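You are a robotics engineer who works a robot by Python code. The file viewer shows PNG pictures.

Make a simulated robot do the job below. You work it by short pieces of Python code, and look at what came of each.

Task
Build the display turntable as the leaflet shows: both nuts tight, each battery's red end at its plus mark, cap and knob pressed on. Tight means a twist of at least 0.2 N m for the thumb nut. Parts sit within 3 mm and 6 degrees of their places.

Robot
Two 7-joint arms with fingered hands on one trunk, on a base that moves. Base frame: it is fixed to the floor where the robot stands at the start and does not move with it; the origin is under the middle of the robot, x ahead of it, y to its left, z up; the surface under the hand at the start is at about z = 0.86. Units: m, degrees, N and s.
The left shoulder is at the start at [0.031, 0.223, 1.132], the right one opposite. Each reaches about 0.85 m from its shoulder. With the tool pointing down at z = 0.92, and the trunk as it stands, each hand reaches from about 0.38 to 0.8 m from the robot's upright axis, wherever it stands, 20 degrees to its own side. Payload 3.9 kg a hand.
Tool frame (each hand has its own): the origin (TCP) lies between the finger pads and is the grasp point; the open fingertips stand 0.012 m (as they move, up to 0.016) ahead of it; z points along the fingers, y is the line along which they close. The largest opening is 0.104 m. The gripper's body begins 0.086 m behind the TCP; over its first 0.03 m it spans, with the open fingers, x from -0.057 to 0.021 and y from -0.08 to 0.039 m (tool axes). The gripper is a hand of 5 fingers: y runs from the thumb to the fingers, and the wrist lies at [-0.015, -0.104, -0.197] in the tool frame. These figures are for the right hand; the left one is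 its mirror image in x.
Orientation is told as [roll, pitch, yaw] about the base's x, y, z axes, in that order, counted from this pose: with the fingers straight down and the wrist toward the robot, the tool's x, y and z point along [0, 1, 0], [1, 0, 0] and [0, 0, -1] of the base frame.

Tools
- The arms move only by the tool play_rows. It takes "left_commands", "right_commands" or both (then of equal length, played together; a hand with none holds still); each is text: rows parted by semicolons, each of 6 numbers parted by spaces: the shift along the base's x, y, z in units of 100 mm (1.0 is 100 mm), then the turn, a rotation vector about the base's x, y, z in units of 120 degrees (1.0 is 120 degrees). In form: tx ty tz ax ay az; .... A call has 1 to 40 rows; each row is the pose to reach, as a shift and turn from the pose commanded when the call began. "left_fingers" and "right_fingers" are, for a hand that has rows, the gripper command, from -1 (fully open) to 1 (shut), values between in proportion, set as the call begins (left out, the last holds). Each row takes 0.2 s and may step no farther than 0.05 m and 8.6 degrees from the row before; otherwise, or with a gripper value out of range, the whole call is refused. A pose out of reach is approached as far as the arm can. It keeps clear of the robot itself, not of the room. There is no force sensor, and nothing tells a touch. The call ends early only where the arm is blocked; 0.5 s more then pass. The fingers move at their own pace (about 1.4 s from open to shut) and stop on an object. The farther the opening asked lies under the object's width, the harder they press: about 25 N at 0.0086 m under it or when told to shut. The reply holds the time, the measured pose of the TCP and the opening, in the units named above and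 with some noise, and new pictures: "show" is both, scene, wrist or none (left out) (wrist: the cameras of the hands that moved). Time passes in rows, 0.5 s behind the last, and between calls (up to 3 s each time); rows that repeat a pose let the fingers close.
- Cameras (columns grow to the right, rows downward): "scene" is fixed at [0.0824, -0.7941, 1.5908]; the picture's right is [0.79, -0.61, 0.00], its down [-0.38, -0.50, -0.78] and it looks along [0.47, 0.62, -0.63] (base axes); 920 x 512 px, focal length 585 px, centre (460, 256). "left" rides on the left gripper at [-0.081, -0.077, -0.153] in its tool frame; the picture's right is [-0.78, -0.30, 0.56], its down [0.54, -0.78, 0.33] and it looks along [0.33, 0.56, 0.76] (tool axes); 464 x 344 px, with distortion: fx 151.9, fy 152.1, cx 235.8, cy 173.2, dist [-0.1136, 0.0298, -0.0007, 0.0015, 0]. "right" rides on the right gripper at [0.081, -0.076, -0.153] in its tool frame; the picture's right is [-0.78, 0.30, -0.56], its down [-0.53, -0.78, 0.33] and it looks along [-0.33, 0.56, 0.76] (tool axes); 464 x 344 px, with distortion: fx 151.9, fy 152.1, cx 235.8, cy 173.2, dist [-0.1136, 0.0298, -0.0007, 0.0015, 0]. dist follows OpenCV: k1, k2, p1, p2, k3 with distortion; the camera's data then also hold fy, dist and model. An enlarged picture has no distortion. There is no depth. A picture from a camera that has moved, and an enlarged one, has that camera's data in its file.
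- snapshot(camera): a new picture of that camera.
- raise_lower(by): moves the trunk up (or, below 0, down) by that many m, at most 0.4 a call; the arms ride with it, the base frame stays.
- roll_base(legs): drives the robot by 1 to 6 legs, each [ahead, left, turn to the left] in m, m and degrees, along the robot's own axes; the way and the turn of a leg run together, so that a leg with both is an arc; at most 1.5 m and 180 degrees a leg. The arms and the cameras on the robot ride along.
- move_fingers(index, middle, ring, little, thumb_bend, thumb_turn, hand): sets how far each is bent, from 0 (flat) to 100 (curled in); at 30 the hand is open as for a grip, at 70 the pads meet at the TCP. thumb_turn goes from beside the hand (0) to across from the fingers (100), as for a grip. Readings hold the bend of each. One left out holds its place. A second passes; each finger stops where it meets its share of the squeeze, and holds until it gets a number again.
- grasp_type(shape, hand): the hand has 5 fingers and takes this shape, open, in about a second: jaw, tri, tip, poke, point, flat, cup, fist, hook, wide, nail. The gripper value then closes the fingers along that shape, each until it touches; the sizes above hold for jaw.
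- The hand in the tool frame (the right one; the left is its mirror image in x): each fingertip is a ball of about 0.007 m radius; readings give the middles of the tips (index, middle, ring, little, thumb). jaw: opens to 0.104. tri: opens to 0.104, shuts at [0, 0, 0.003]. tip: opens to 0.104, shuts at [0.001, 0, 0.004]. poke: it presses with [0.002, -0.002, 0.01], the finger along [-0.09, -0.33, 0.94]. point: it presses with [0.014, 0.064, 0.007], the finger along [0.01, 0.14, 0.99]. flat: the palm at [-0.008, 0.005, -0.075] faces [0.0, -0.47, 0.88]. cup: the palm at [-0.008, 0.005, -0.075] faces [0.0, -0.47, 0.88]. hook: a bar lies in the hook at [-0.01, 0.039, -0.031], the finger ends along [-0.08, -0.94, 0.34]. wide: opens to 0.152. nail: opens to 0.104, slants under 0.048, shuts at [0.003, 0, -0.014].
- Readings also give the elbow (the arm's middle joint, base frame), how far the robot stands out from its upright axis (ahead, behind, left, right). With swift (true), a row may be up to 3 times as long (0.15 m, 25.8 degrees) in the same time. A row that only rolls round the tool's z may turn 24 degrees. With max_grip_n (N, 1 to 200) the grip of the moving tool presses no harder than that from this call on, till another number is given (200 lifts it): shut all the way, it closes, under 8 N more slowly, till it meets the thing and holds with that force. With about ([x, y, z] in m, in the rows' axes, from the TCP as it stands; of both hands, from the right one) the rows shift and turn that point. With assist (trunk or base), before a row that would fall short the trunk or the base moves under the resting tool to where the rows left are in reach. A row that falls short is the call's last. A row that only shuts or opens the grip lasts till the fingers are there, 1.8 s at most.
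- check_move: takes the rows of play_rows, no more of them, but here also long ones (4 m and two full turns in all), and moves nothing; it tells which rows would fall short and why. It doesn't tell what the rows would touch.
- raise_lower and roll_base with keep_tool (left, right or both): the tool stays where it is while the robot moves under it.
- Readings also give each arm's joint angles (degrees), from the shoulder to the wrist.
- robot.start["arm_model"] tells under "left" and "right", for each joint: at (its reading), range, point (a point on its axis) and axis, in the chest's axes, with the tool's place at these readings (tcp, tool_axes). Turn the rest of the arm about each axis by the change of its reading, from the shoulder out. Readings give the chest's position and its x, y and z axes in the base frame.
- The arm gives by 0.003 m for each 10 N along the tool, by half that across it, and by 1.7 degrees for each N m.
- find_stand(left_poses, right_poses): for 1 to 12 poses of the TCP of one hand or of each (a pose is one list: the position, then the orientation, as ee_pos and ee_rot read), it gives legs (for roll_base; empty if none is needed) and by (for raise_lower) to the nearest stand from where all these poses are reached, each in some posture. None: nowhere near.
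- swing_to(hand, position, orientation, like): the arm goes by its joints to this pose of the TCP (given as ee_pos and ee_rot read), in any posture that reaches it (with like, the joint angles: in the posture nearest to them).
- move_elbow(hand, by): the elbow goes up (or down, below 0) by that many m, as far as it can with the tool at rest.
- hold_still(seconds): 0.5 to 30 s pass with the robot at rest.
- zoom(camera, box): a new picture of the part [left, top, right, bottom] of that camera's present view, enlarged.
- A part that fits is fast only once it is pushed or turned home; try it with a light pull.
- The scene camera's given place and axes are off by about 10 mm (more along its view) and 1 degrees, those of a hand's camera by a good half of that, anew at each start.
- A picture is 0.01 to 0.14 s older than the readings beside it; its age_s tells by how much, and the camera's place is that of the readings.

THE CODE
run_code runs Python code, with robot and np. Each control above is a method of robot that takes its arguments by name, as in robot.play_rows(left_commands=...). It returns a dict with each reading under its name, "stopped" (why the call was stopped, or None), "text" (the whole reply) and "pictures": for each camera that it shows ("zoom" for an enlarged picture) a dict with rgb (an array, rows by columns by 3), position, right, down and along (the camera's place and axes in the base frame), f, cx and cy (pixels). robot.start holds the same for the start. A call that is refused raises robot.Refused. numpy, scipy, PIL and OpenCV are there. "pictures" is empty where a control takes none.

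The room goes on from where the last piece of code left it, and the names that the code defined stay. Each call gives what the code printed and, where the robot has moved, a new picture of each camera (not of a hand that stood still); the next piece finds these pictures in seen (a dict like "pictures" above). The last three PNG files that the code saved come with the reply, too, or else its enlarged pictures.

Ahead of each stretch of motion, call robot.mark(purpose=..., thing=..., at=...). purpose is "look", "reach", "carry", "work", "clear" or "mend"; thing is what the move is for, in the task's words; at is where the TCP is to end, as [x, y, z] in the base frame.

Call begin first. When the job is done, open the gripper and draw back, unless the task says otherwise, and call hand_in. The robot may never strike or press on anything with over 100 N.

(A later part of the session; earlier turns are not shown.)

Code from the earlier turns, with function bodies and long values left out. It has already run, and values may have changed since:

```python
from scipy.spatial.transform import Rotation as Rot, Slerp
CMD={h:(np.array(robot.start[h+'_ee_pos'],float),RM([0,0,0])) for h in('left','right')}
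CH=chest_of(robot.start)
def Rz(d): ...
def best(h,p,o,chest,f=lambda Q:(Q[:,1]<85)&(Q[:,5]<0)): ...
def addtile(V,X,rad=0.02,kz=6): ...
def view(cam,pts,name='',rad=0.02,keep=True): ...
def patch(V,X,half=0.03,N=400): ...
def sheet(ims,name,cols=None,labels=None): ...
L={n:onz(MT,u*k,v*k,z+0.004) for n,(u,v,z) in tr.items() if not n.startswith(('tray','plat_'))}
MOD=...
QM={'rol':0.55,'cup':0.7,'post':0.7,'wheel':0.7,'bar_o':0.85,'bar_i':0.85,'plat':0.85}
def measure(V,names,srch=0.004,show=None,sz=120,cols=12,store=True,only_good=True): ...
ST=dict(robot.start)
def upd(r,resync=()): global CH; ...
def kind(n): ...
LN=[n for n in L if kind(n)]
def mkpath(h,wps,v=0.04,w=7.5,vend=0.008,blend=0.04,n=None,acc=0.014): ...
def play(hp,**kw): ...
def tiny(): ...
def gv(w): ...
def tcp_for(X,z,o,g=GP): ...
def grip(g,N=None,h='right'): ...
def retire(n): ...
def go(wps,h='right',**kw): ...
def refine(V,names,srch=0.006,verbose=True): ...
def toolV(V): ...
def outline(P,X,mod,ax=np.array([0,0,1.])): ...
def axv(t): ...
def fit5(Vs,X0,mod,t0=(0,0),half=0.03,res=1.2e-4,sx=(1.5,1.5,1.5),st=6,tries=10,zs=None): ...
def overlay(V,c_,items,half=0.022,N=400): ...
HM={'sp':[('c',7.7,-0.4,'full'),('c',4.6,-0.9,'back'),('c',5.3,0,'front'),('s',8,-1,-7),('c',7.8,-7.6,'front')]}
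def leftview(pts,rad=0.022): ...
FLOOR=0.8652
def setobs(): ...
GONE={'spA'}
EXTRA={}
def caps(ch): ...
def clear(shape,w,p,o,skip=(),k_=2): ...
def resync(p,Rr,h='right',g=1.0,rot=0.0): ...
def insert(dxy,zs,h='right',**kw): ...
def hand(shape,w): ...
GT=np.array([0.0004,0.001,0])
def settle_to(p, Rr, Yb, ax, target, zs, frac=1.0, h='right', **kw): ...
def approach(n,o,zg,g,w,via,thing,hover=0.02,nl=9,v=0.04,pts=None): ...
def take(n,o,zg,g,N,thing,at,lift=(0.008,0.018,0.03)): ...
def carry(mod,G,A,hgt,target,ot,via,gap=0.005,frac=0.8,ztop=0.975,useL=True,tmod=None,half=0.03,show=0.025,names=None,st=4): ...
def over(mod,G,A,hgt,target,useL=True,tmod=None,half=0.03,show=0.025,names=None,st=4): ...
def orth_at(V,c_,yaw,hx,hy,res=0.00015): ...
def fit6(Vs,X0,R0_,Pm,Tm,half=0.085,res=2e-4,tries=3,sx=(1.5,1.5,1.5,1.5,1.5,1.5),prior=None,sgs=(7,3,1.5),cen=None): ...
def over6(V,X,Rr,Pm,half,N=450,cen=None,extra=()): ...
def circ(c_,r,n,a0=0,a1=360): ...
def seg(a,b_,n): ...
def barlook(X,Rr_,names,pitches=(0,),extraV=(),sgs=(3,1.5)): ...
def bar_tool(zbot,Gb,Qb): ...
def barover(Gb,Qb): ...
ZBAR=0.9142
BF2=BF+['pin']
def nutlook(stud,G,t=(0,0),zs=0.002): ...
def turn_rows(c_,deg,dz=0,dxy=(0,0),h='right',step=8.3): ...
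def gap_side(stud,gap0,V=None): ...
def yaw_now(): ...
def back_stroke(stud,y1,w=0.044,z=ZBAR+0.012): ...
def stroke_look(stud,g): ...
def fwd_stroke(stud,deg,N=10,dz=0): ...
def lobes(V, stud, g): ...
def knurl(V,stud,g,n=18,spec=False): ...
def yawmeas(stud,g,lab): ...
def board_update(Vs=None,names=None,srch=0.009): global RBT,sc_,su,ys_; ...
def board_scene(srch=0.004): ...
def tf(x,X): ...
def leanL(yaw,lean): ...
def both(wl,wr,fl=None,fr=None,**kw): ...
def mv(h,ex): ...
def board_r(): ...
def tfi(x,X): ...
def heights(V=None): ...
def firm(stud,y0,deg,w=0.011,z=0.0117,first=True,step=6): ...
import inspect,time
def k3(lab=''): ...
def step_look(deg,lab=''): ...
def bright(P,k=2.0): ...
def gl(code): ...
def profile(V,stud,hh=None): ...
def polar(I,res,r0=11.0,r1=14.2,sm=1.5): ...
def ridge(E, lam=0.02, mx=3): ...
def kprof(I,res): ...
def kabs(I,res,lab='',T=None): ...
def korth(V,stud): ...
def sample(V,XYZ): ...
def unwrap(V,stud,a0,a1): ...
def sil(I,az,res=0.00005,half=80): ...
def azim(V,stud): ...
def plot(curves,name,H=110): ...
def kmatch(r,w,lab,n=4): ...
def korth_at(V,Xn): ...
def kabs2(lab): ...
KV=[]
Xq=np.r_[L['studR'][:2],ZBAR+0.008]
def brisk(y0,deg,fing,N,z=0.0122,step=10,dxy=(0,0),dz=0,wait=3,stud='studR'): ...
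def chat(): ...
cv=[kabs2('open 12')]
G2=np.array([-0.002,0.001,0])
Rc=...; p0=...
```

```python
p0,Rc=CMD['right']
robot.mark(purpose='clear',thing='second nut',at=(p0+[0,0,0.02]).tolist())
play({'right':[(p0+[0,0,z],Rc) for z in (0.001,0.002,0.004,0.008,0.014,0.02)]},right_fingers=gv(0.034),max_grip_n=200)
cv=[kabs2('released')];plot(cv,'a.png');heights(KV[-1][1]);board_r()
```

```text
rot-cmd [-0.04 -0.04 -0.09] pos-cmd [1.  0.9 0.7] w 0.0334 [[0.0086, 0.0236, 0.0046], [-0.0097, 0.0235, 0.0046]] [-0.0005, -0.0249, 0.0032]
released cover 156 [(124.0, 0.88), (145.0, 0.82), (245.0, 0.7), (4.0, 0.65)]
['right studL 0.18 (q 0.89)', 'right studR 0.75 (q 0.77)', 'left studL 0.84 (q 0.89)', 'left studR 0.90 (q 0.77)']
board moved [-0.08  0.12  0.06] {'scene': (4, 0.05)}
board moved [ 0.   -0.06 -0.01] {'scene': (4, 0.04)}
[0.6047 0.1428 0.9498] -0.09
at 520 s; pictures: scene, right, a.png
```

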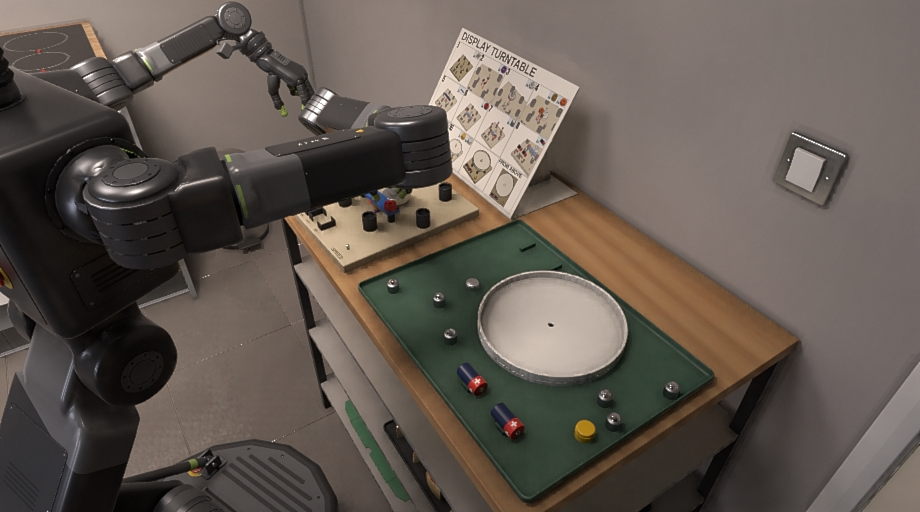

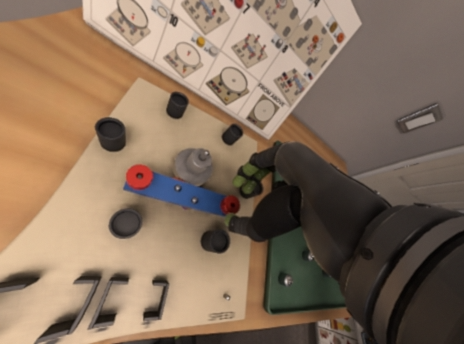

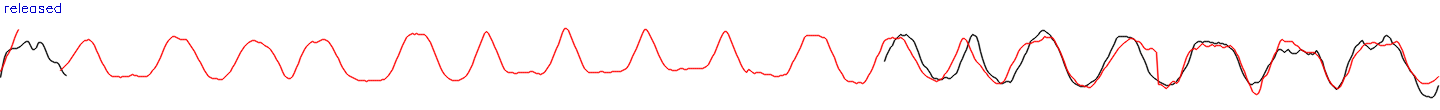

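```python
resync(*toolV(KV[-1][1]));y0=yaw_now();G3=np.array([-0.0047,0.0,0])
pt=tcp_for(L['studR'],ZBAR+0.0114,[0,0,y0],G3)
robot.mark(purpose='work',thing='second nut',at=pt.tolist())
go([(pt+[0,0,0.008],[0,0,y0]),(pt,[0,0,y0])],vend=0.005,blend=0.004)
cv=[kabs2('open')];p,Rr=toolV(KV[-1][1]);print('stud in tool',np.round(Rr.T@(L['studR']-p)*1000,1),p[2]-ZBAR,ST['right_bend'])
r=robot.move_fingers(middle=70,thumb_bend=70,hand='right');upd(r);print(r['text'][:300])
cv.append(kabs2('two fingers'));print(ST['right_bend'])
plot(cv,'a.png');sheet([patch(V,Xq,0.03,450) for _,V in KV[-2:]],'b.png')
```

```text
rot-cmd [-0.03  0.02 -0.02] pos-cmd [-0.7  0.6 -0.5] w 0.0329 [[0.0086, 0.0236, 0.0046], [-0.0097, 0.0235, 0.0046]] [-0.0005, -0.0249, 0.0032]
open cover 156 [(124.5, 0.9), (145.0, 0.82), (245.0, 0.67), (84.0, 0.61)]
stud in tool [-5.2  0.8  3.5] 0.010913819269692815 [57.0, 57.0, 95.0, 96.0, 58.0, 100.0]
time_s: 522.1
left_ee_pos: [0.5253, 0.4491, 0.9916]
left_ee_rot: [0.4, 0.0, -42.3]
left_gripper_width: 0.0304
left_shape: tri
left_bend: [59.0, 59.0, 95.0, 96.0, 59.0, 100.0]
left_fingertips: [[-0.0079, 0.0221, 0.0047], [0.0095, 0.0216, 0.0036], [0.0252, -0.0073, -0.0554], [0.037, -0.0082, -0.0623],
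   rot-cmd [-0.22 -0.5   0.12] pos-cmd [0.5 1.2 3. ] w 0.0288 [[0.0086, 0.0236, 0.0046], [-0.012, 0.0158, 0.0079]] [0.0025, -0.019, 0.0036]
two fingers cover 128 [(124.0, 0.85), (144.5, 0.81), (264.5, 0.65), (102.5, 0.63)]
[57.0, 60.0, 95.0, 96.0, 67.0, 100.0]
at 522 s; pictures: scene, right, a.png, b.png
```

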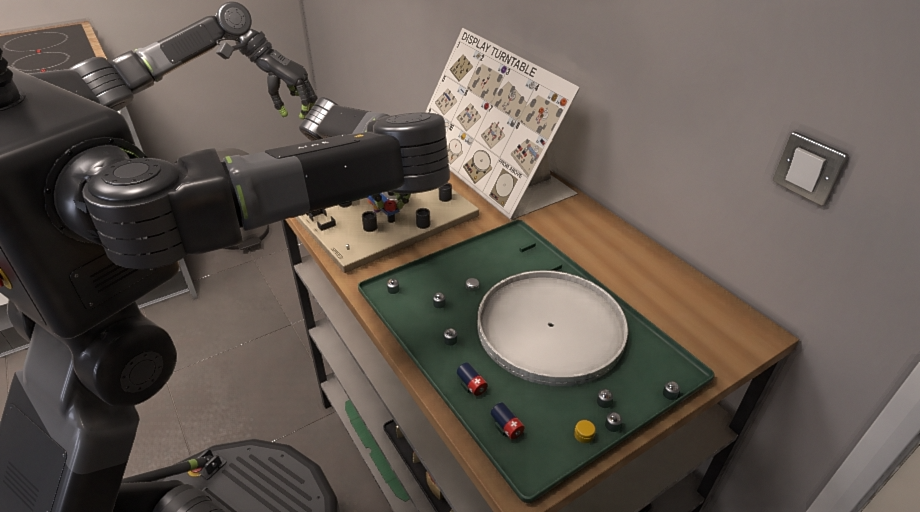

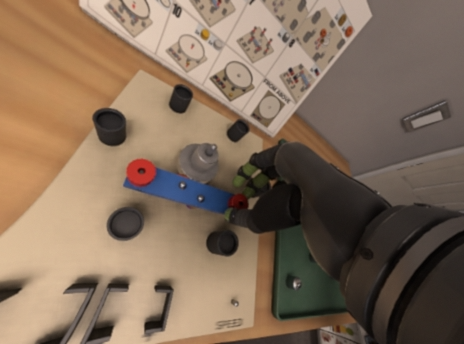

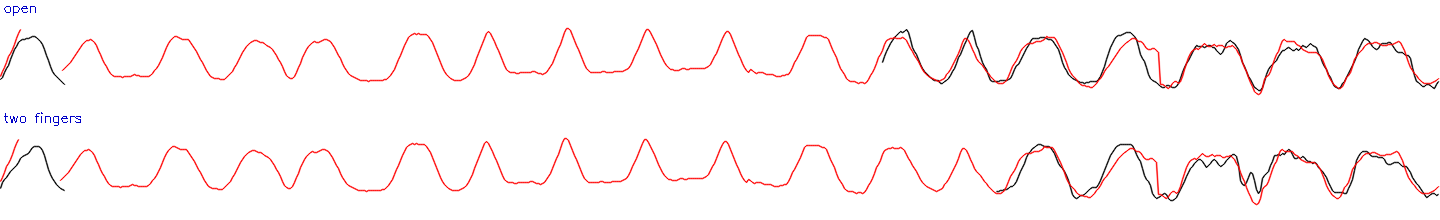

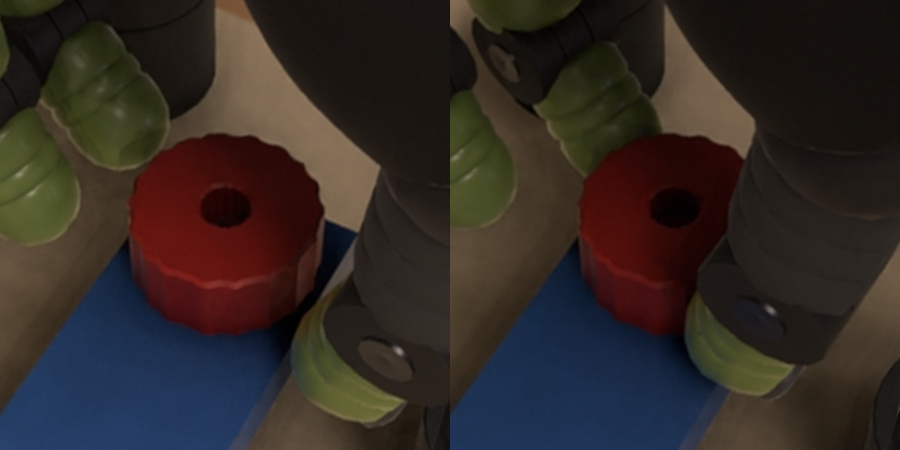

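```python
p0,Rc=CMD['right'];play({'right':turn_rows(p0+Rc@[-0.0055,0.002,0],-22,step=8.3,dz=-0.001)})
cv.append(kabs2('two fingers, 22 deg'));print(ST['right_bend'],ST['right_joint angles'])
p,Rr=toolV(KV[-1][1]);print('stud in tool',np.round(Rr.T@(L['studR']-p)*1000,1))
VS=view('scene',[Xq],keep=False);VL=leftview([L['studR']]);refine(VL,[n for n in BF2 if not n.startswith('post')],verbose=False)
plot(cv,'a.png');sheet([patch(V,Xq,0.03,450) for V in (KV[-1][1],VL,VS)],'b.png')
```

```text
rot-cmd [-0.2   0.27 -0.02] pos-cmd [-0.6  0.9  4.6] w 0.0287 [[0.0086, 0.0236, 0.0046], [-0.0113, 0.0181, 0.009]] [0.0006, -0.0191, 0.0046]
two fingers, 22 deg cover 134 [(124.5, 0.84), (244.5, 0.8), (145.0, 0.79), (4.0, 0.71)]
[57.0, 58.0, 95.0, 96.0, 67.0, 100.0] [85.6, 22.0, -100.7, 90.8, 54.9, -99.7, 125.8]
stud in tool [-5.8  0.9  7.6]
at 523 s; pictures: scene, right, a.png, b.png
```

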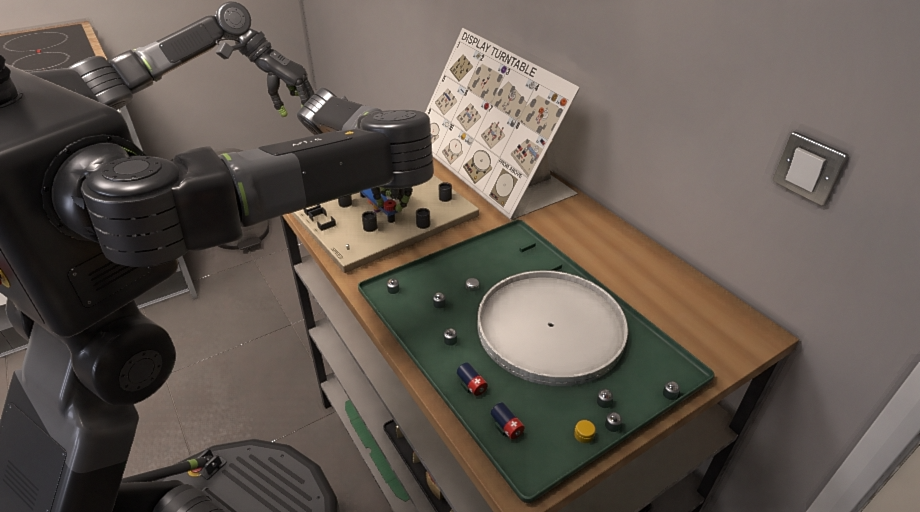

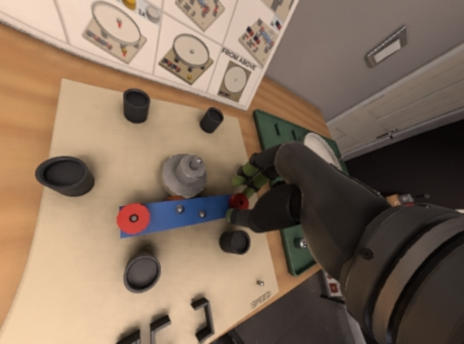

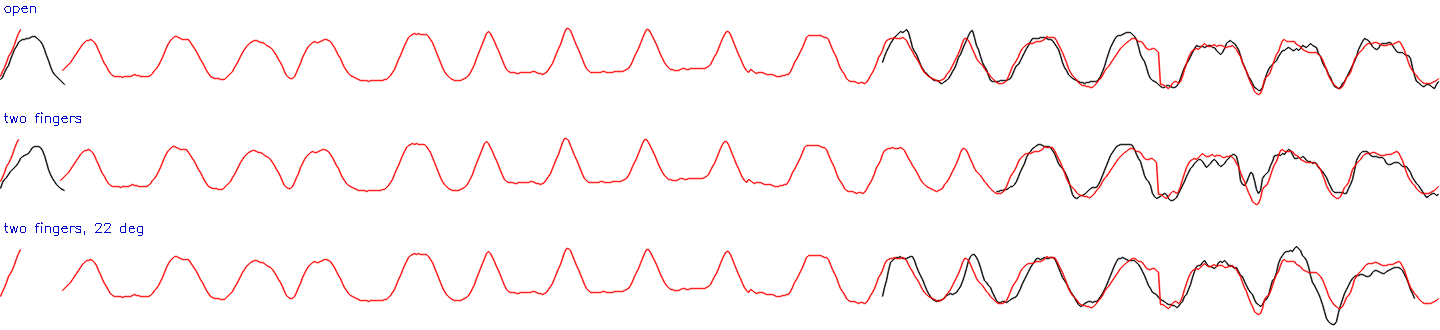

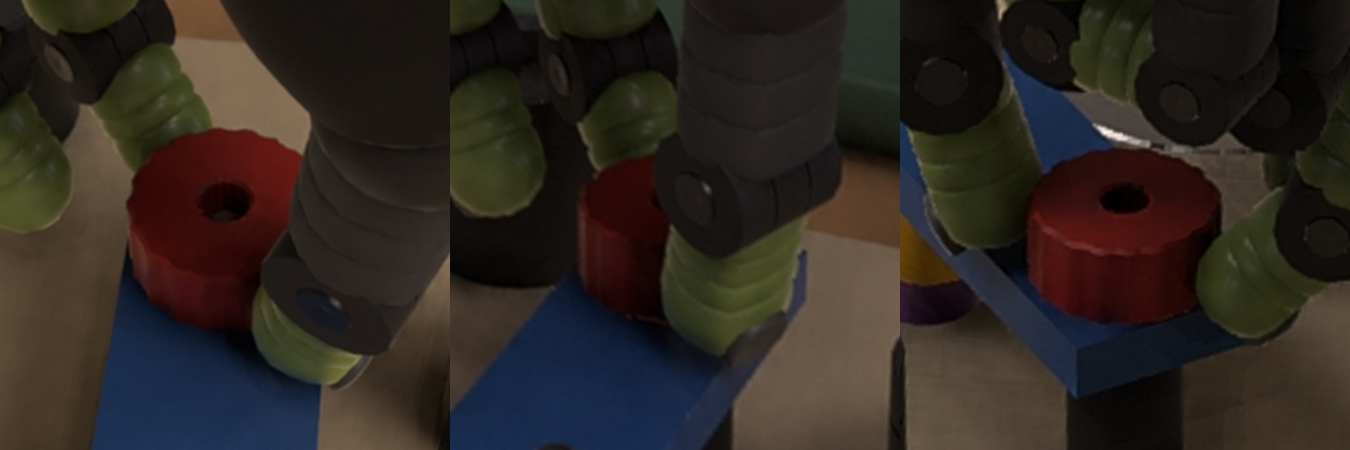

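```python
def kabs2(lab,stud='studR'):
    V=view('right',[L[stud]],keep=False);refine(V,BF2,verbose=False);p,Rr=toolV(V)
    e=np.degrees(Rot.from_matrix(Rr@CMD['right'][1].T).as_rotvec())
    print('   rot-cmd',np.round(e,2),'pos-cmd',np.round((p-CMD['right'][0])*1000,1),'w',ST['right_gripper_width'],ST['right_fingertips'][:2],ST['right_fingertips'][4])
    KV.append((lab,V));return kmatch(*sil(korth(V,stud),azim(V,stud)[0]),lab)
p0,Rc=CMD['right'];o=[0,0,50];pt=tcp_for(L['studL'],ZBAR+0.0135,o,GT)
robot.mark(purpose='reach',thing='first nut',at=pt.tolist())
ps=[(p0+[0,0,z],Rc) for z in(0.002,0.005)];sv=CMD['right'];CMD['right']=ps[-1]
ps+=mkpath('right',[(np.r_[p0[:2],0.968],[0,0,-25]),(np.r_[pt[:2],0.968],[0,0,42]),(pt,o)],vend=0.005,blend=0.02);CMD['right']=sv
print(min(clear('tri',0.038,p,R_,['studR','postR','barB','nutL','studL','postL'],1)[0] for p,R_ in ps[4:]))
go(None,ps=ps,right_fingers=gv(0.036))
cv=[kabs2('L open','studL')];Vq=KV[-1][1];addtile(Vq,L['studR']);cv.append(kmatch(*sil(korth(Vq,'studR'),azim(Vq,'studR')[0],half=100),'R'))
XL=np.r_[L['studL'][:2],ZBAR+0.008]
plot(cv,'a.png');sheet([patch(Vq,XL,0.03,450),patch(Vq,Xq,0.03,450)],'b.png')
```

```text
(13.1, 'pin')
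   rot-cmd [-0.27 -0.14 -0.2 ] pos-cmd [-0.8 -0.3 -0.9] w 0.0366 [[0.009, 0.0241, 0.0039], [-0.0086, 0.0258, 0.0047]] [0.0001, -0.0266, 0.0037]
L open cover 156 [(0.0, 0.9), (59.5, 0.83), (260.5, 0.78), (180.0, 0.71)]
R cover 196 [(125.0, 0.62), (145.0, 0.6), (206.0, 0.58), (166.0, 0.56)]
at 528 s; pictures: scene, right, a.png, b.png
```

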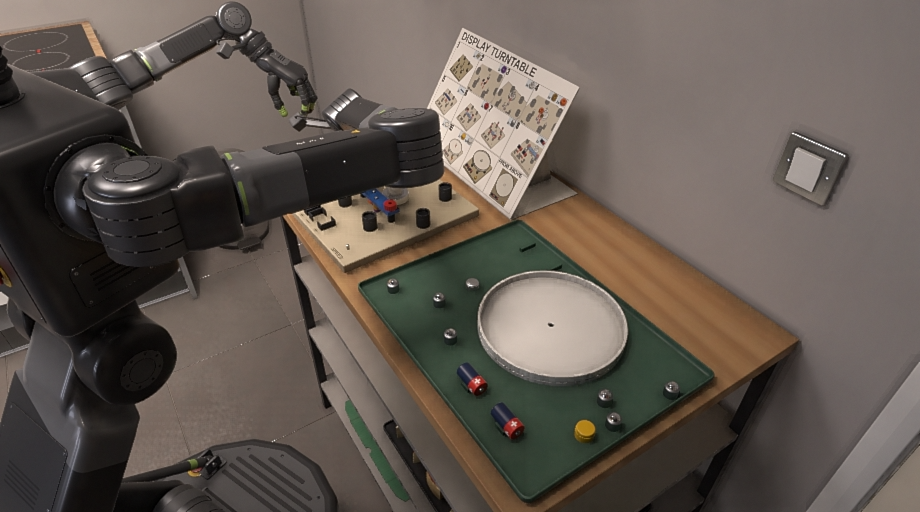

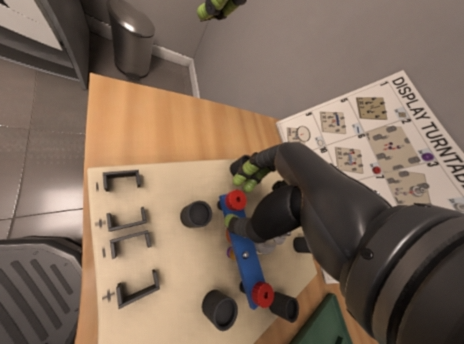

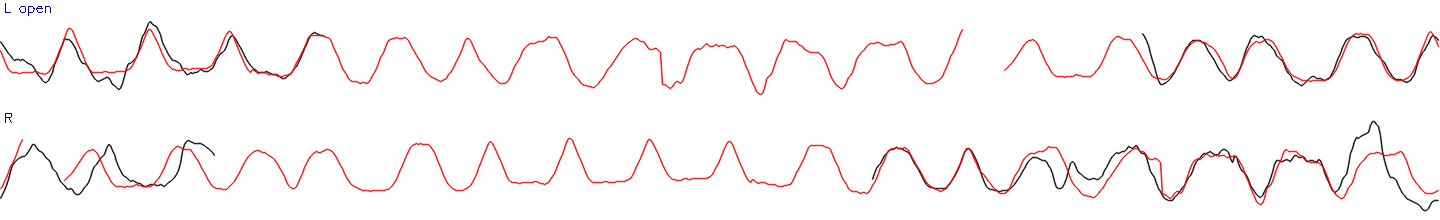

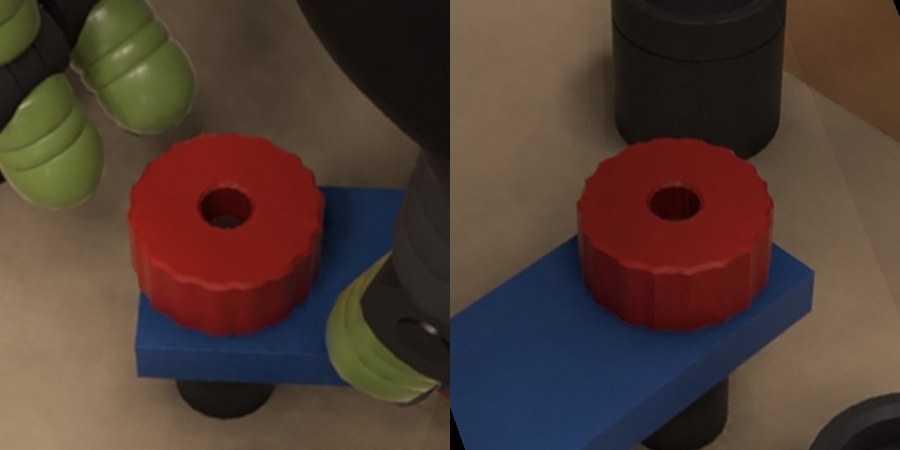

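```python
VH1=Vq
for x in (0.42,0.45,0.475):
    for y in np.arange(0.11,0.29,0.025): addtile(VH1,[x,y,0.89],0.02)
resync(*toolV(Vq))
robot.mark(purpose='work',thing='first nut',at=tcp_for(L['studL'],ZBAR+0.012,[0,0,-30],GT).tolist())
brisk(50,80,gv(0.012),200,dxy=(0.0008,-0.0003),stud='studL')
cv=[kabs2('twisted','studL')];print('chatter',chat())
p0,Rc=CMD['right'];play({'right':[(p0+[0,0,0.001],Rc),(p0+[0,0,0.002],Rc)]},right_fingers=gv(0.036));cv.append(kabs2('released','studL'))
plot(cv,'a.png');sheet([patch(V,XL,0.03,450) for _,V in KV[-2:]],'b.png');board_r()
```

```text
rot-cmd [-0.77  0.16 -0.3 ] pos-cmd [-0.4 -3.7  0.3] w 0.0157 [[0.0083, 0.0151, 0.0036], [-0.0093, 0.0117, 0.0028]] [-0.008, -0.012, 0.0012]
twisted cover 124 [(17.0, 0.34), (179.0, 0.28), (260.0, 0.27), (300.5, 0.26)]
chatter 5.6
   rot-cmd [-0.36  0.16 -0.11] pos-cmd [-0.3  0.   1.2] w 0.0375 [[0.0081, 0.025, 0.0037], [-0.0086, 0.0248, 0.0039]] [-0.0004, -0.0253, 0.0029]
released cover 156 [(60.5, 0.74), (0.0, 0.73), (261.5, 0.68), (82.0, 0.68)]
board moved [ 0.02 -0.01 -0.03] {'scene': (4, 0.05)}
board moved [ 0.01 -0.    0.  ] {'scene': (4, 0.04)}
[0.6048 0.1428 0.9498] -0.12
at 533 s; pictures: scene, right, a.png, b.png
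```

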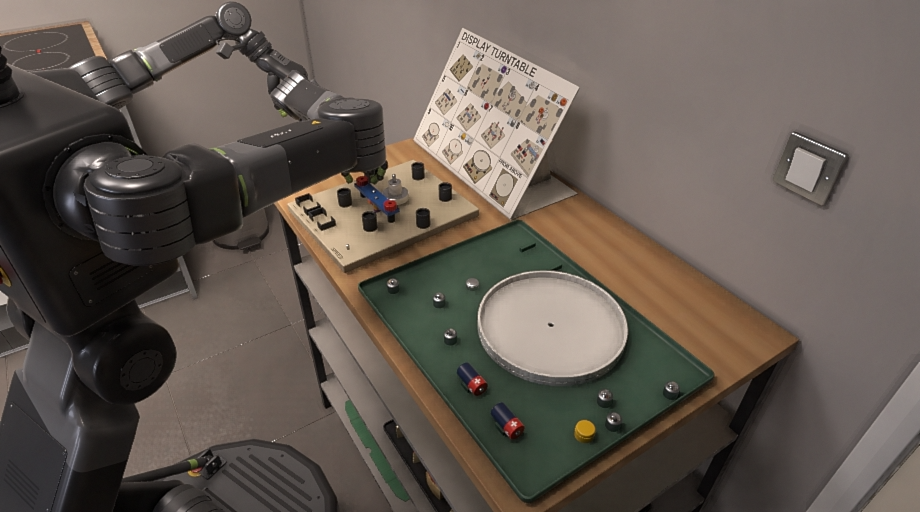

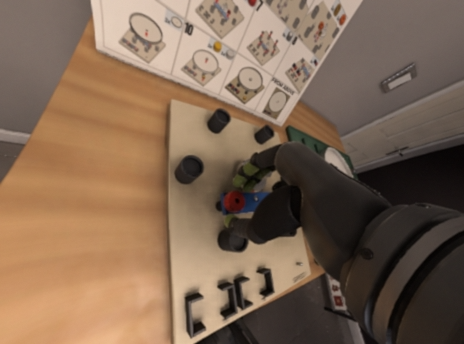

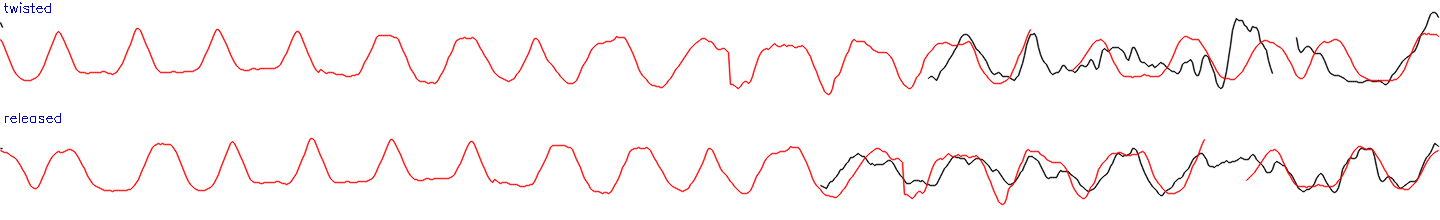

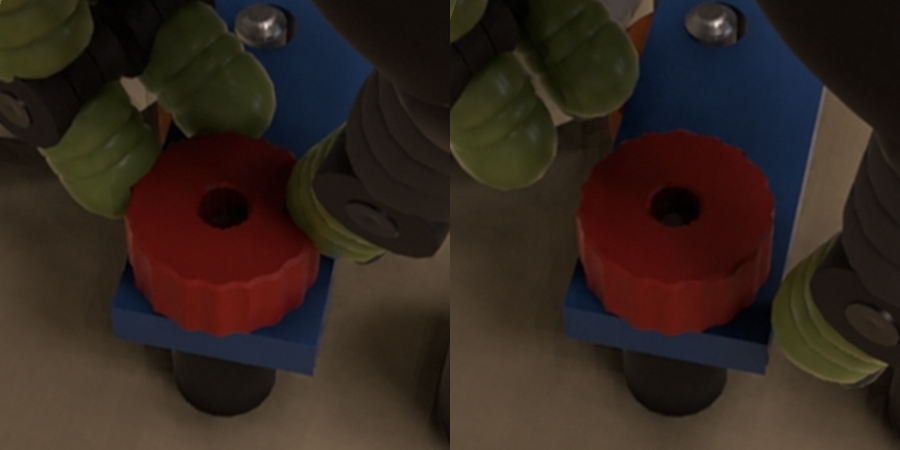

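```python
EXTRA['nutR']=[(*L['studR'][:2],0.013,ZBAR+0.012)];setobs();print(GONE,LN,list(EXTRA));print(MOD['rol'],MOD['cup'],list(HM),MOD['knob'],MOD['cap'])
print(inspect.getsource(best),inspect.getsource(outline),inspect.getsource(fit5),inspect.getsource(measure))
for n in ['rolA','rolB','rolC','rolD','rolE','rolF']:
    print(n,end=': ')
    for y in (-45,-20,0,25,50,75,100,130):
        p=tcp_for(L[n],FLOOR+0.0165,[0,0,y],GT);print(y,clear('tri',0.036,p,[0,0,y],[n],1)[0],best('right',p,[0,0,y],CH)[0],end=' | ')
    print()
for n in BF2[:6]:
    print(n,end=': ')
    for y in (-45,-20,0,25,50,75,100,130):
        p=tcp_for(L[n],0.9148+0.0115,[0,0,y],GT);print(y,clear('tri',0.036,p,[0,0,y],[n],1)[0],best('right',p,[0,0,y],CH)[0],end=' | ')
    print()
tiny()
```

```text
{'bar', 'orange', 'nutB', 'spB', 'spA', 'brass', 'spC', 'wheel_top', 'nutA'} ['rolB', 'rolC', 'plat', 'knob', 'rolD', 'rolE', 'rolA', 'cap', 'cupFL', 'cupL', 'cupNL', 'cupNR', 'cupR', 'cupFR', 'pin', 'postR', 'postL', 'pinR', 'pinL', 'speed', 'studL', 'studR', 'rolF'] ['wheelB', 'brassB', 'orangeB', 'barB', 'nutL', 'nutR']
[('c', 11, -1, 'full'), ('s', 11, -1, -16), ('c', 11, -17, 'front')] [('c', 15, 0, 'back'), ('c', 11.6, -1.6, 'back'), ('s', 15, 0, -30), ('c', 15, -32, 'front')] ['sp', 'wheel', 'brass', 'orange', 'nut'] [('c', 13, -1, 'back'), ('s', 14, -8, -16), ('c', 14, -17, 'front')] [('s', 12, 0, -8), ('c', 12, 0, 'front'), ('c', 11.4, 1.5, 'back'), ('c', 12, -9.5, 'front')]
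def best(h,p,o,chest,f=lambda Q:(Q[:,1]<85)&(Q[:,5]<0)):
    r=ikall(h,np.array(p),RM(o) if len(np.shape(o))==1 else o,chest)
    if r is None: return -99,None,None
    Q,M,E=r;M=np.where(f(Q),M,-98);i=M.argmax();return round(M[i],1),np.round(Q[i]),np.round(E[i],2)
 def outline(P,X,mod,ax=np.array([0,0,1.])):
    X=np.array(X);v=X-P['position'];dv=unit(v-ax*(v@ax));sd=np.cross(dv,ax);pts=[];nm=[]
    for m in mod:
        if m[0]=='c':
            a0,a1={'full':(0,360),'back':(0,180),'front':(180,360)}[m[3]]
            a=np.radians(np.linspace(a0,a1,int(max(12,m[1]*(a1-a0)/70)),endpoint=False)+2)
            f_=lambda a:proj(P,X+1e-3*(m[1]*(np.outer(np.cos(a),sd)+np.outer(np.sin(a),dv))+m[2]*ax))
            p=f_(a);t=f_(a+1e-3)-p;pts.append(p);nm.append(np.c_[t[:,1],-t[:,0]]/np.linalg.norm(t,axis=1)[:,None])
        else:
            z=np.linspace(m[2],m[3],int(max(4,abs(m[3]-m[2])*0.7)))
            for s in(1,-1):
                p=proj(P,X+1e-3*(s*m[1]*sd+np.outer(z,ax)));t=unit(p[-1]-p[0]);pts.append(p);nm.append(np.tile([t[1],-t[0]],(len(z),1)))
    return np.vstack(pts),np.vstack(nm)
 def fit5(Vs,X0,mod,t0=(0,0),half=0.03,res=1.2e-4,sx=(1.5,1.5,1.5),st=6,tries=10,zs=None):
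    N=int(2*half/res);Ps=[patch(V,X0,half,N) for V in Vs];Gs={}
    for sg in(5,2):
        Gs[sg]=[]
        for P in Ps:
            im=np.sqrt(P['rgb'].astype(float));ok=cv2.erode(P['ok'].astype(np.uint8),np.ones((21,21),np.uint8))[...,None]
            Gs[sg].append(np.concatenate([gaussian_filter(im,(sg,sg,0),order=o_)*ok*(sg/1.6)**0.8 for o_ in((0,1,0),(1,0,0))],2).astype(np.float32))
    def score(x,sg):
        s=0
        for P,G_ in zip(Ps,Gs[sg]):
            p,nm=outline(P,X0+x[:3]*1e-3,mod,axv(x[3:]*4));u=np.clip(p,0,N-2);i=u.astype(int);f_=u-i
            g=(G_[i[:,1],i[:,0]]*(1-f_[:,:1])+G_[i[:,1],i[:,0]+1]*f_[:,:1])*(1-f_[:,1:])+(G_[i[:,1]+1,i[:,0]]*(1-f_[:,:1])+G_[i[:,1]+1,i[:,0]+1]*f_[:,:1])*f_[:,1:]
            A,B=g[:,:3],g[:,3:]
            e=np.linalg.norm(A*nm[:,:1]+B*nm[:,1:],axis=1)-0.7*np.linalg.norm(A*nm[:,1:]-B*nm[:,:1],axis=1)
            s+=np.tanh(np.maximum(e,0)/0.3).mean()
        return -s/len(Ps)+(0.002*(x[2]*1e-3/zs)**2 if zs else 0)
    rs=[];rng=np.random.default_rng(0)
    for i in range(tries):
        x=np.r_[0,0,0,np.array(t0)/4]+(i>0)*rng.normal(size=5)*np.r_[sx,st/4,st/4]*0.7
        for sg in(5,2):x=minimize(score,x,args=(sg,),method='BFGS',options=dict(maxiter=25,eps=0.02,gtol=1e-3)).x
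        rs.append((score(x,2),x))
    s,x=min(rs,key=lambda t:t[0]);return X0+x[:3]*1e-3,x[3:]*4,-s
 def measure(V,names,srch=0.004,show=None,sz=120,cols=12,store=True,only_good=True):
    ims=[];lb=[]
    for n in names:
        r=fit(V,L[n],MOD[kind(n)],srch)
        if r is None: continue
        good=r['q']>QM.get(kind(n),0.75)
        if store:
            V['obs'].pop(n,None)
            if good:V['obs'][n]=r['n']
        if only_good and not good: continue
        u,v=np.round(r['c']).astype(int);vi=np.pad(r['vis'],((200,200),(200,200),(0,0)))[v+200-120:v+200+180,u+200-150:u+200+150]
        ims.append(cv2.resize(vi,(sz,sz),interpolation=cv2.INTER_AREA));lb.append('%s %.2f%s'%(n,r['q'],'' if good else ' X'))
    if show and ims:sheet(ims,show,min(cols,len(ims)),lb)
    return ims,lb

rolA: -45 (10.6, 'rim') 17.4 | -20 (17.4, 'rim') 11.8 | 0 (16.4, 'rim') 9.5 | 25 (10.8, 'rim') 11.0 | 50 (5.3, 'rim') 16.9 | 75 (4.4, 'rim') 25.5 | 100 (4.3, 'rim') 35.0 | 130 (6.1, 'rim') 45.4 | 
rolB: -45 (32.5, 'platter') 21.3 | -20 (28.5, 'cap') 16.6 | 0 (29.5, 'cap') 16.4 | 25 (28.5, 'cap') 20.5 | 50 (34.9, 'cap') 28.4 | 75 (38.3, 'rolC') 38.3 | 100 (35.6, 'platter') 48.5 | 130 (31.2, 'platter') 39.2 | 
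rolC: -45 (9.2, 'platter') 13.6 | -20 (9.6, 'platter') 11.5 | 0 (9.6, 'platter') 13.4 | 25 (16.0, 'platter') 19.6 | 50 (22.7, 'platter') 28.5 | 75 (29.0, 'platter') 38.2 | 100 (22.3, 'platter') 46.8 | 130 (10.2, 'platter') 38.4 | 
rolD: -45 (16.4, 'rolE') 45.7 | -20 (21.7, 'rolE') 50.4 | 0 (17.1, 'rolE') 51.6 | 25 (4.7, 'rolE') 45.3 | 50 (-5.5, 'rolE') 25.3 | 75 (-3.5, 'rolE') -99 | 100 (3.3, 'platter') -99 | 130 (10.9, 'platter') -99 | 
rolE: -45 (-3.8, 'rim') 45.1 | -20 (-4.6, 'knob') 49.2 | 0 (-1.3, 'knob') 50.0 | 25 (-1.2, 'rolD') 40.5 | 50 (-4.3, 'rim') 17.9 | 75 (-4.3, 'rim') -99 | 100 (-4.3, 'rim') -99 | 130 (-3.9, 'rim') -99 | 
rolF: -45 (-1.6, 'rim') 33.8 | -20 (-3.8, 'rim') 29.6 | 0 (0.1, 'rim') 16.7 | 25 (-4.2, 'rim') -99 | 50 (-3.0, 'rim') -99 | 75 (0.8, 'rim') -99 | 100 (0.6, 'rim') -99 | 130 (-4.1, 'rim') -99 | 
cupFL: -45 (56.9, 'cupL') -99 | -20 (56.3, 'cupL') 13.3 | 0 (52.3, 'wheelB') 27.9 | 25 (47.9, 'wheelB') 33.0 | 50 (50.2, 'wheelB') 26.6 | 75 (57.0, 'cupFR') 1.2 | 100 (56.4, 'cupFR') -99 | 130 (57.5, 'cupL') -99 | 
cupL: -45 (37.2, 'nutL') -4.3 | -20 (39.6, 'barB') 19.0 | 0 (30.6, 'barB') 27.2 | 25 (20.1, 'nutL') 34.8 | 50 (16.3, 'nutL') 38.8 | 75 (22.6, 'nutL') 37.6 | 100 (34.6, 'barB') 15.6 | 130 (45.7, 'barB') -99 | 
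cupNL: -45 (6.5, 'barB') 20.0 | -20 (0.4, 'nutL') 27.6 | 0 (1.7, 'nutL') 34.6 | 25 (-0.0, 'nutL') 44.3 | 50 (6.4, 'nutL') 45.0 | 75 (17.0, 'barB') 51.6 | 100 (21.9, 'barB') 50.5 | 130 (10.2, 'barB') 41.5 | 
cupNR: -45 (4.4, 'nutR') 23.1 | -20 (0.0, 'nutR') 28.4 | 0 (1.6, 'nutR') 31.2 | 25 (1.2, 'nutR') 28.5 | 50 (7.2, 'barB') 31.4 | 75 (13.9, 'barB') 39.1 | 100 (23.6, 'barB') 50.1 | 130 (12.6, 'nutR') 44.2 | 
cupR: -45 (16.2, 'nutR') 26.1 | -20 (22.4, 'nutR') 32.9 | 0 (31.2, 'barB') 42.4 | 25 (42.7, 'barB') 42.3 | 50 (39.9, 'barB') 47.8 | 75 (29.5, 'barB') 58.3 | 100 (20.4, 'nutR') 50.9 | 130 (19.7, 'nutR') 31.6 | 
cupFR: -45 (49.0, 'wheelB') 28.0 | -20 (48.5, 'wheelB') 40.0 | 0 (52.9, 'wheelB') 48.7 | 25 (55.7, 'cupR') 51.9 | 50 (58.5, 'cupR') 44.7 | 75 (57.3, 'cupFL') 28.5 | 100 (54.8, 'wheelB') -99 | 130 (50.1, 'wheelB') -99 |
at 533 s; pictures: none, as the robot has not moved
```

```python
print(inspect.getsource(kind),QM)
ZR=FLOOR+0.0165
p0,Rc=CMD['right']
V=approach('rolD',[0,0,-10],ZR,GT,0.034,[(np.r_[p0[:2],0.975],Rc),([0.57,0.05,0.985],[0,0,-22])],'ball roller',hover=0.022,nl=7)
sheet([patch(V,L['rolD'],0.05,600)],'a.png')
```

```text
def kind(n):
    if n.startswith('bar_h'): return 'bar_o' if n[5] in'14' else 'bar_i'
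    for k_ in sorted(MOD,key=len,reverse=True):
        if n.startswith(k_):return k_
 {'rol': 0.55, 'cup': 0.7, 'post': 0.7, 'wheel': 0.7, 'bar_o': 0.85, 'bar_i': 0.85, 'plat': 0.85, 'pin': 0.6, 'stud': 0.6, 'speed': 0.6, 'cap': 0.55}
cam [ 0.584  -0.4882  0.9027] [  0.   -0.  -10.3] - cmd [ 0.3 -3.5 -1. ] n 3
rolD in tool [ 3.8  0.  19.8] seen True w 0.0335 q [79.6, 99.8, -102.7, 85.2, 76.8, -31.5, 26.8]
at 538 s; pictures: scene, right, a.png
```

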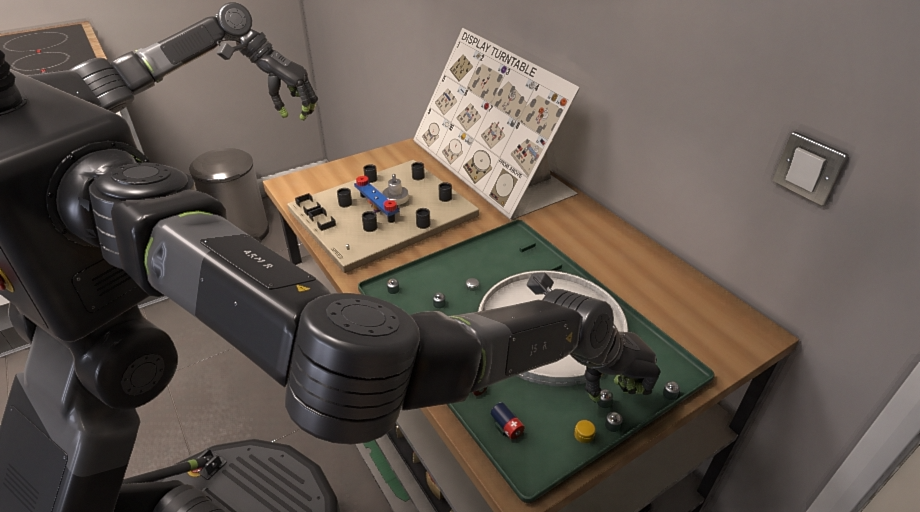

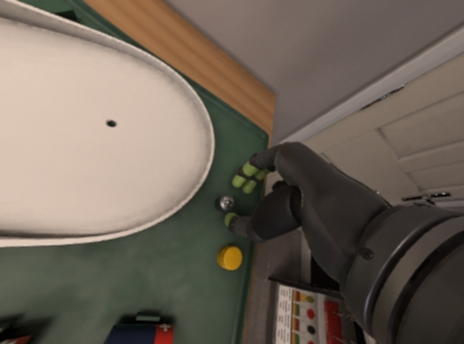

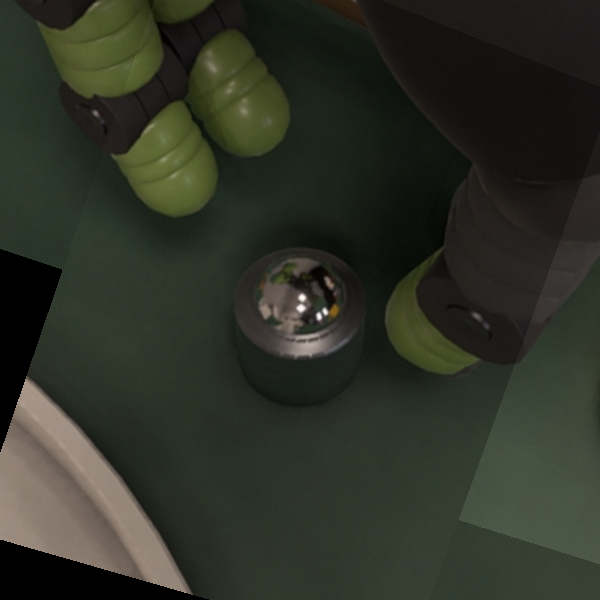

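```python
HM['rol']=[('c',11,-1,'full'),('s',11,-1,-16),('c',11,-17.3,'front')]
HR=0.0178;GR=np.array([0.0004,0.001,ZR-FLOOR-HR]);AZ=np.array([0,0,-1.])
def pick_carry(n,o,cup,ot,via,N=10):
    go([(tcp_for(L[n],ZR,o,GT),o)],vend=0.005)
    grip(1,N);w1=ST['right_gripper_width'];print('w',w1,'chatter',chat());assert 0.012<w1<0.026
    retire(n);GONE.add(n);setobs()
    tp=tcp_for(L[cup],L[cup][2]+0.006+ZR-FLOOR,ot,GT);robot.mark(purpose='carry',thing='ball roller',at=(tp-[0,0,0.011]).tolist())
    p0=CMD['right'][0]
    go([(np.r_[p0[:2],0.95],o)]+via+[(np.r_[tp[:2],0.982],ot),(tp,ot)],vend=0.005,blend=0.03,acc=0.011)
    print('w',ST['right_gripper_width'],ST['right_joint angles'])
    return over(HM['rol'],GR,AZ,HR,L[cup],useL=False,tmod=MOD['cup'],names=BF2)
p,Rr,Y,t=pick_carry('rolD',[0,0,-10],'cupFL',[0,0,20],[([0.62,-0.2,0.99],[0,0,0])])
```

```text
w 0.0147 chatter 0.1
w 0.0136 [81.5, 12.7, -88.6, 53.3, 54.7, -57.6, 50.8]
cam [0.6975 0.1993 0.9377] [-0.2 -0.4 19.9] - cmd [-0.2  3.2  0.3] n 2
R  q 0.50 tilt [10.5 -9. ] tool [-2.8  2.1 -1.3] foot-target [-1.3  3.4  6.8]
at 547 s; pictures: scene, right, a.png
```

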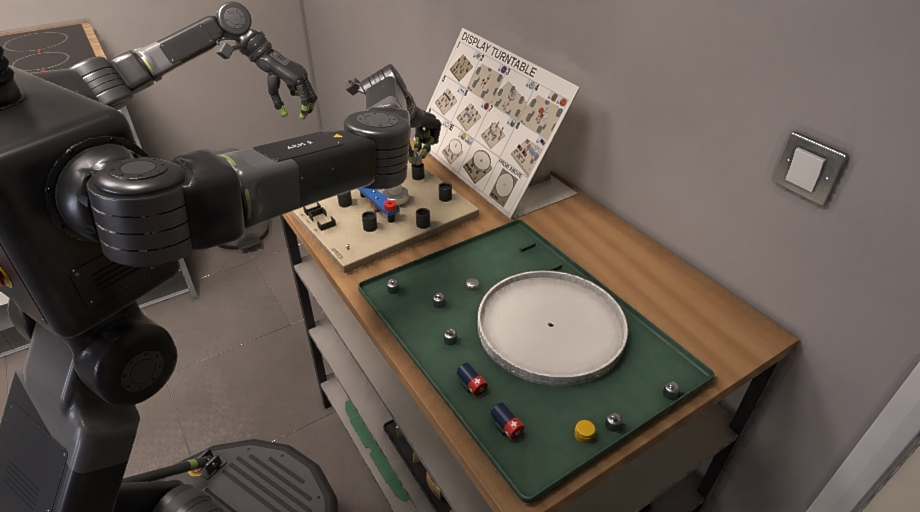

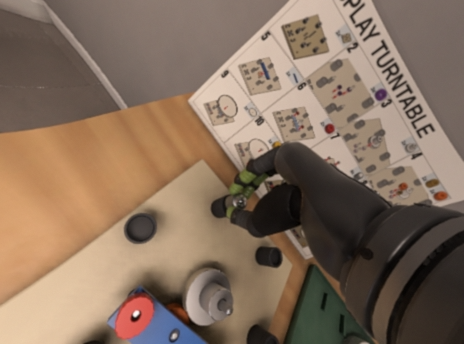

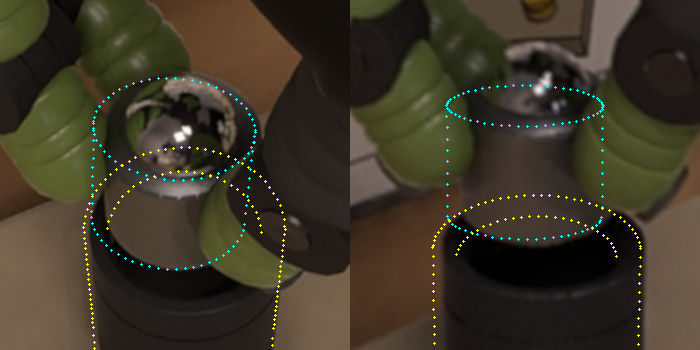

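```python
def three(X,names=None):
    names=names or [n for n in BF2 if not n.startswith('post')]+['studL','studR'][:0]
    VR=view('right',[X],keep=False);refine(VR,names,0.006)
    VL=leftview([X],0.025);refine(VL,names);VS=view('scene',[X],keep=False);refine(VS,names);return VR,VL,VS
Xr=p+Rr@GR
VR,VL,VS=three(Xr);print(list(VR['obs']),list(VL['obs']),list(VS['obs']))
sheet([bright(patch(V,Xr-[0,0,0.012],0.028,500),1.7) for V in(VR,VL,VS)],'a.png')
ims,lb=measure(VR,BF2,0.003,show='b.png',sz=200,store=False,only_good=False)
print(ST['right_fingertips'])
```

```text
right n 2 med 0.02 max 0.02 d [ 0.2 -0.5 -0.4] [ 0.08  0.02 -0.06]
left n 6 med 0.09 max 0.11 d [0.7 1.3 0.4] [-0.08 -0.18  0.09]
scene n 4 med 0.27 max 0.48 d [ 0.  -0.3  0.6] [-0.02 -0.02  0.17]
['cupFR', 'pin'] ['cupL', 'cupNL', 'cupNR', 'cupFR', 'speed', 'pin'] ['cupNR', 'cupR', 'cupFR', 'speed']
[[0.0089, 0.0112, 0.0042], [-0.0087, 0.0145, 0.0044], [-0.0248, -0.0045, -0.0651], [-0.0372, -0.0056, -0.0701], [0.0005, -0.0166, 0.0033]]
at 547 s; pictures: a.png, b.png
```

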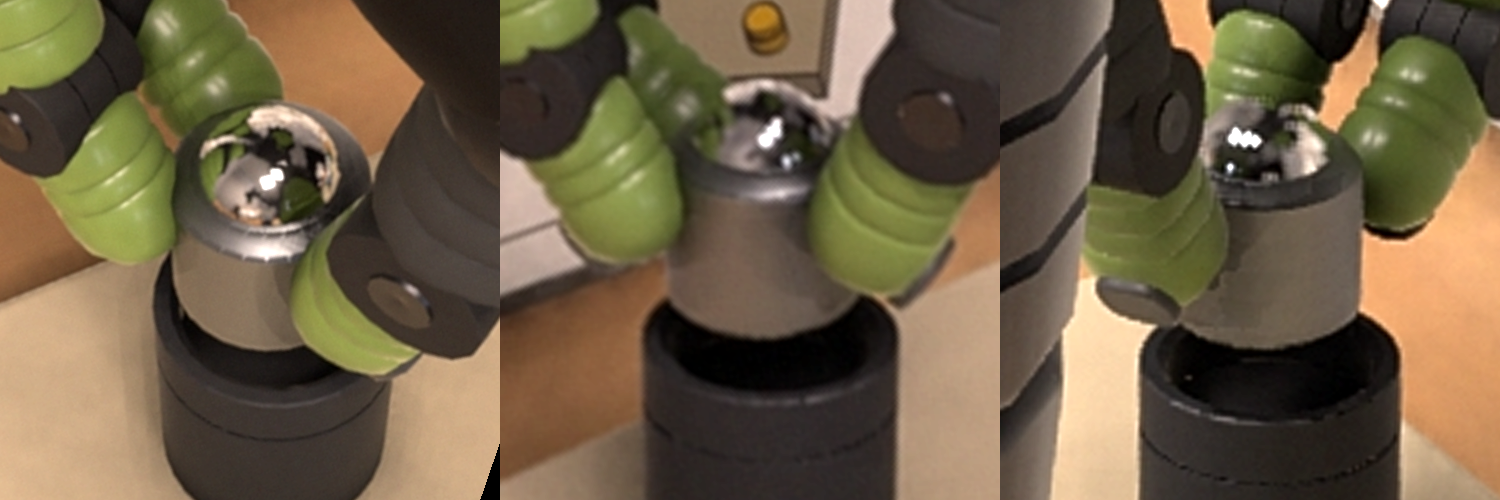

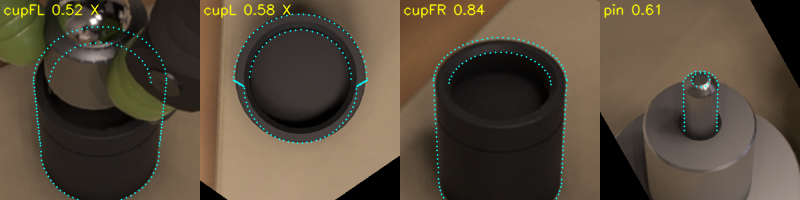

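```python
HM['rol']=[('c',11,-2,'front'),('c',10.6,-1.2,'back'),('s',11,-3,-16),('c',11,-17.5,'front')]
def rolfit(Vs,X0,cup,name='a.png',t0=(0,0)):
    Y,t,q=fit5(Vs,X0,HM['rol'],t0,tries=5,zs=0.001,st=2,sx=(1,1,.7))
    p,Rr=toolV(Vs[0]);print('q %.2f'%q,'tilt',np.round(t,1),'tool',np.round(Rr.T@(Y-p)*1000,1),'foot-cup',np.round((Y-HR*axv(t)-L[cup])*1000,1))
    sheet([overlay(V,Y-[0,0,0.012],[(Y,HM['rol'],t),(L[cup],MOD['cup'],(0,0))],half=0.026,N=420) for V in Vs],name);return p,Rr,Y,t
p,Rr=toolV(VR);Xr=p+Rr@[0.0004,-0.0005,-0.0005]
p,Rr,Y,t=rolfit([VR,VL,VS],Xr,'cupFL')
```

```text
q 0.41 tilt [-2.4  3.9] tool [-1.  0. -1.] foot-cup [0.1 0.5 6.3]
at 547 s; pictures: a.png
```

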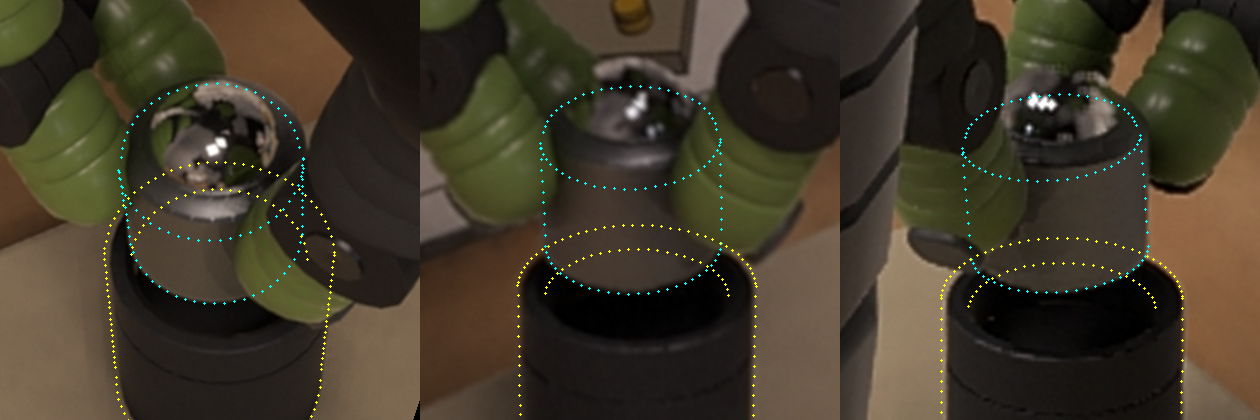

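```python
HM['rol']=[('c',11,0.3,'front'),('c',10.3,1.3,'back'),('s',11,-1,-16),('c',11,-17.5,'front')];HR=0.0175
resync(p,Rr);d_=Y-HR*axv(t)-L['cupFL']
insert(-d_,[2,5,8,10,11])
Xc=L['cupFL'];VL=leftview([Xc],0.025);VS=view('scene',[Xc],keep=False);Pin=[patch(V,Xc+[0,0,0.004],0.028,380) for V in(VL,VS)]
print(np.round((np.array(ST['right_ee_pos'])-CMD['right'][0])*1000,1),ST['right_gripper_width'])
sheet([bright(i,1.6) for i in Pin],'a.png')
```

```text
[ 1.7 -1.3 -0.7] 0.0126
at 549 s; pictures: scene, right, a.png
```

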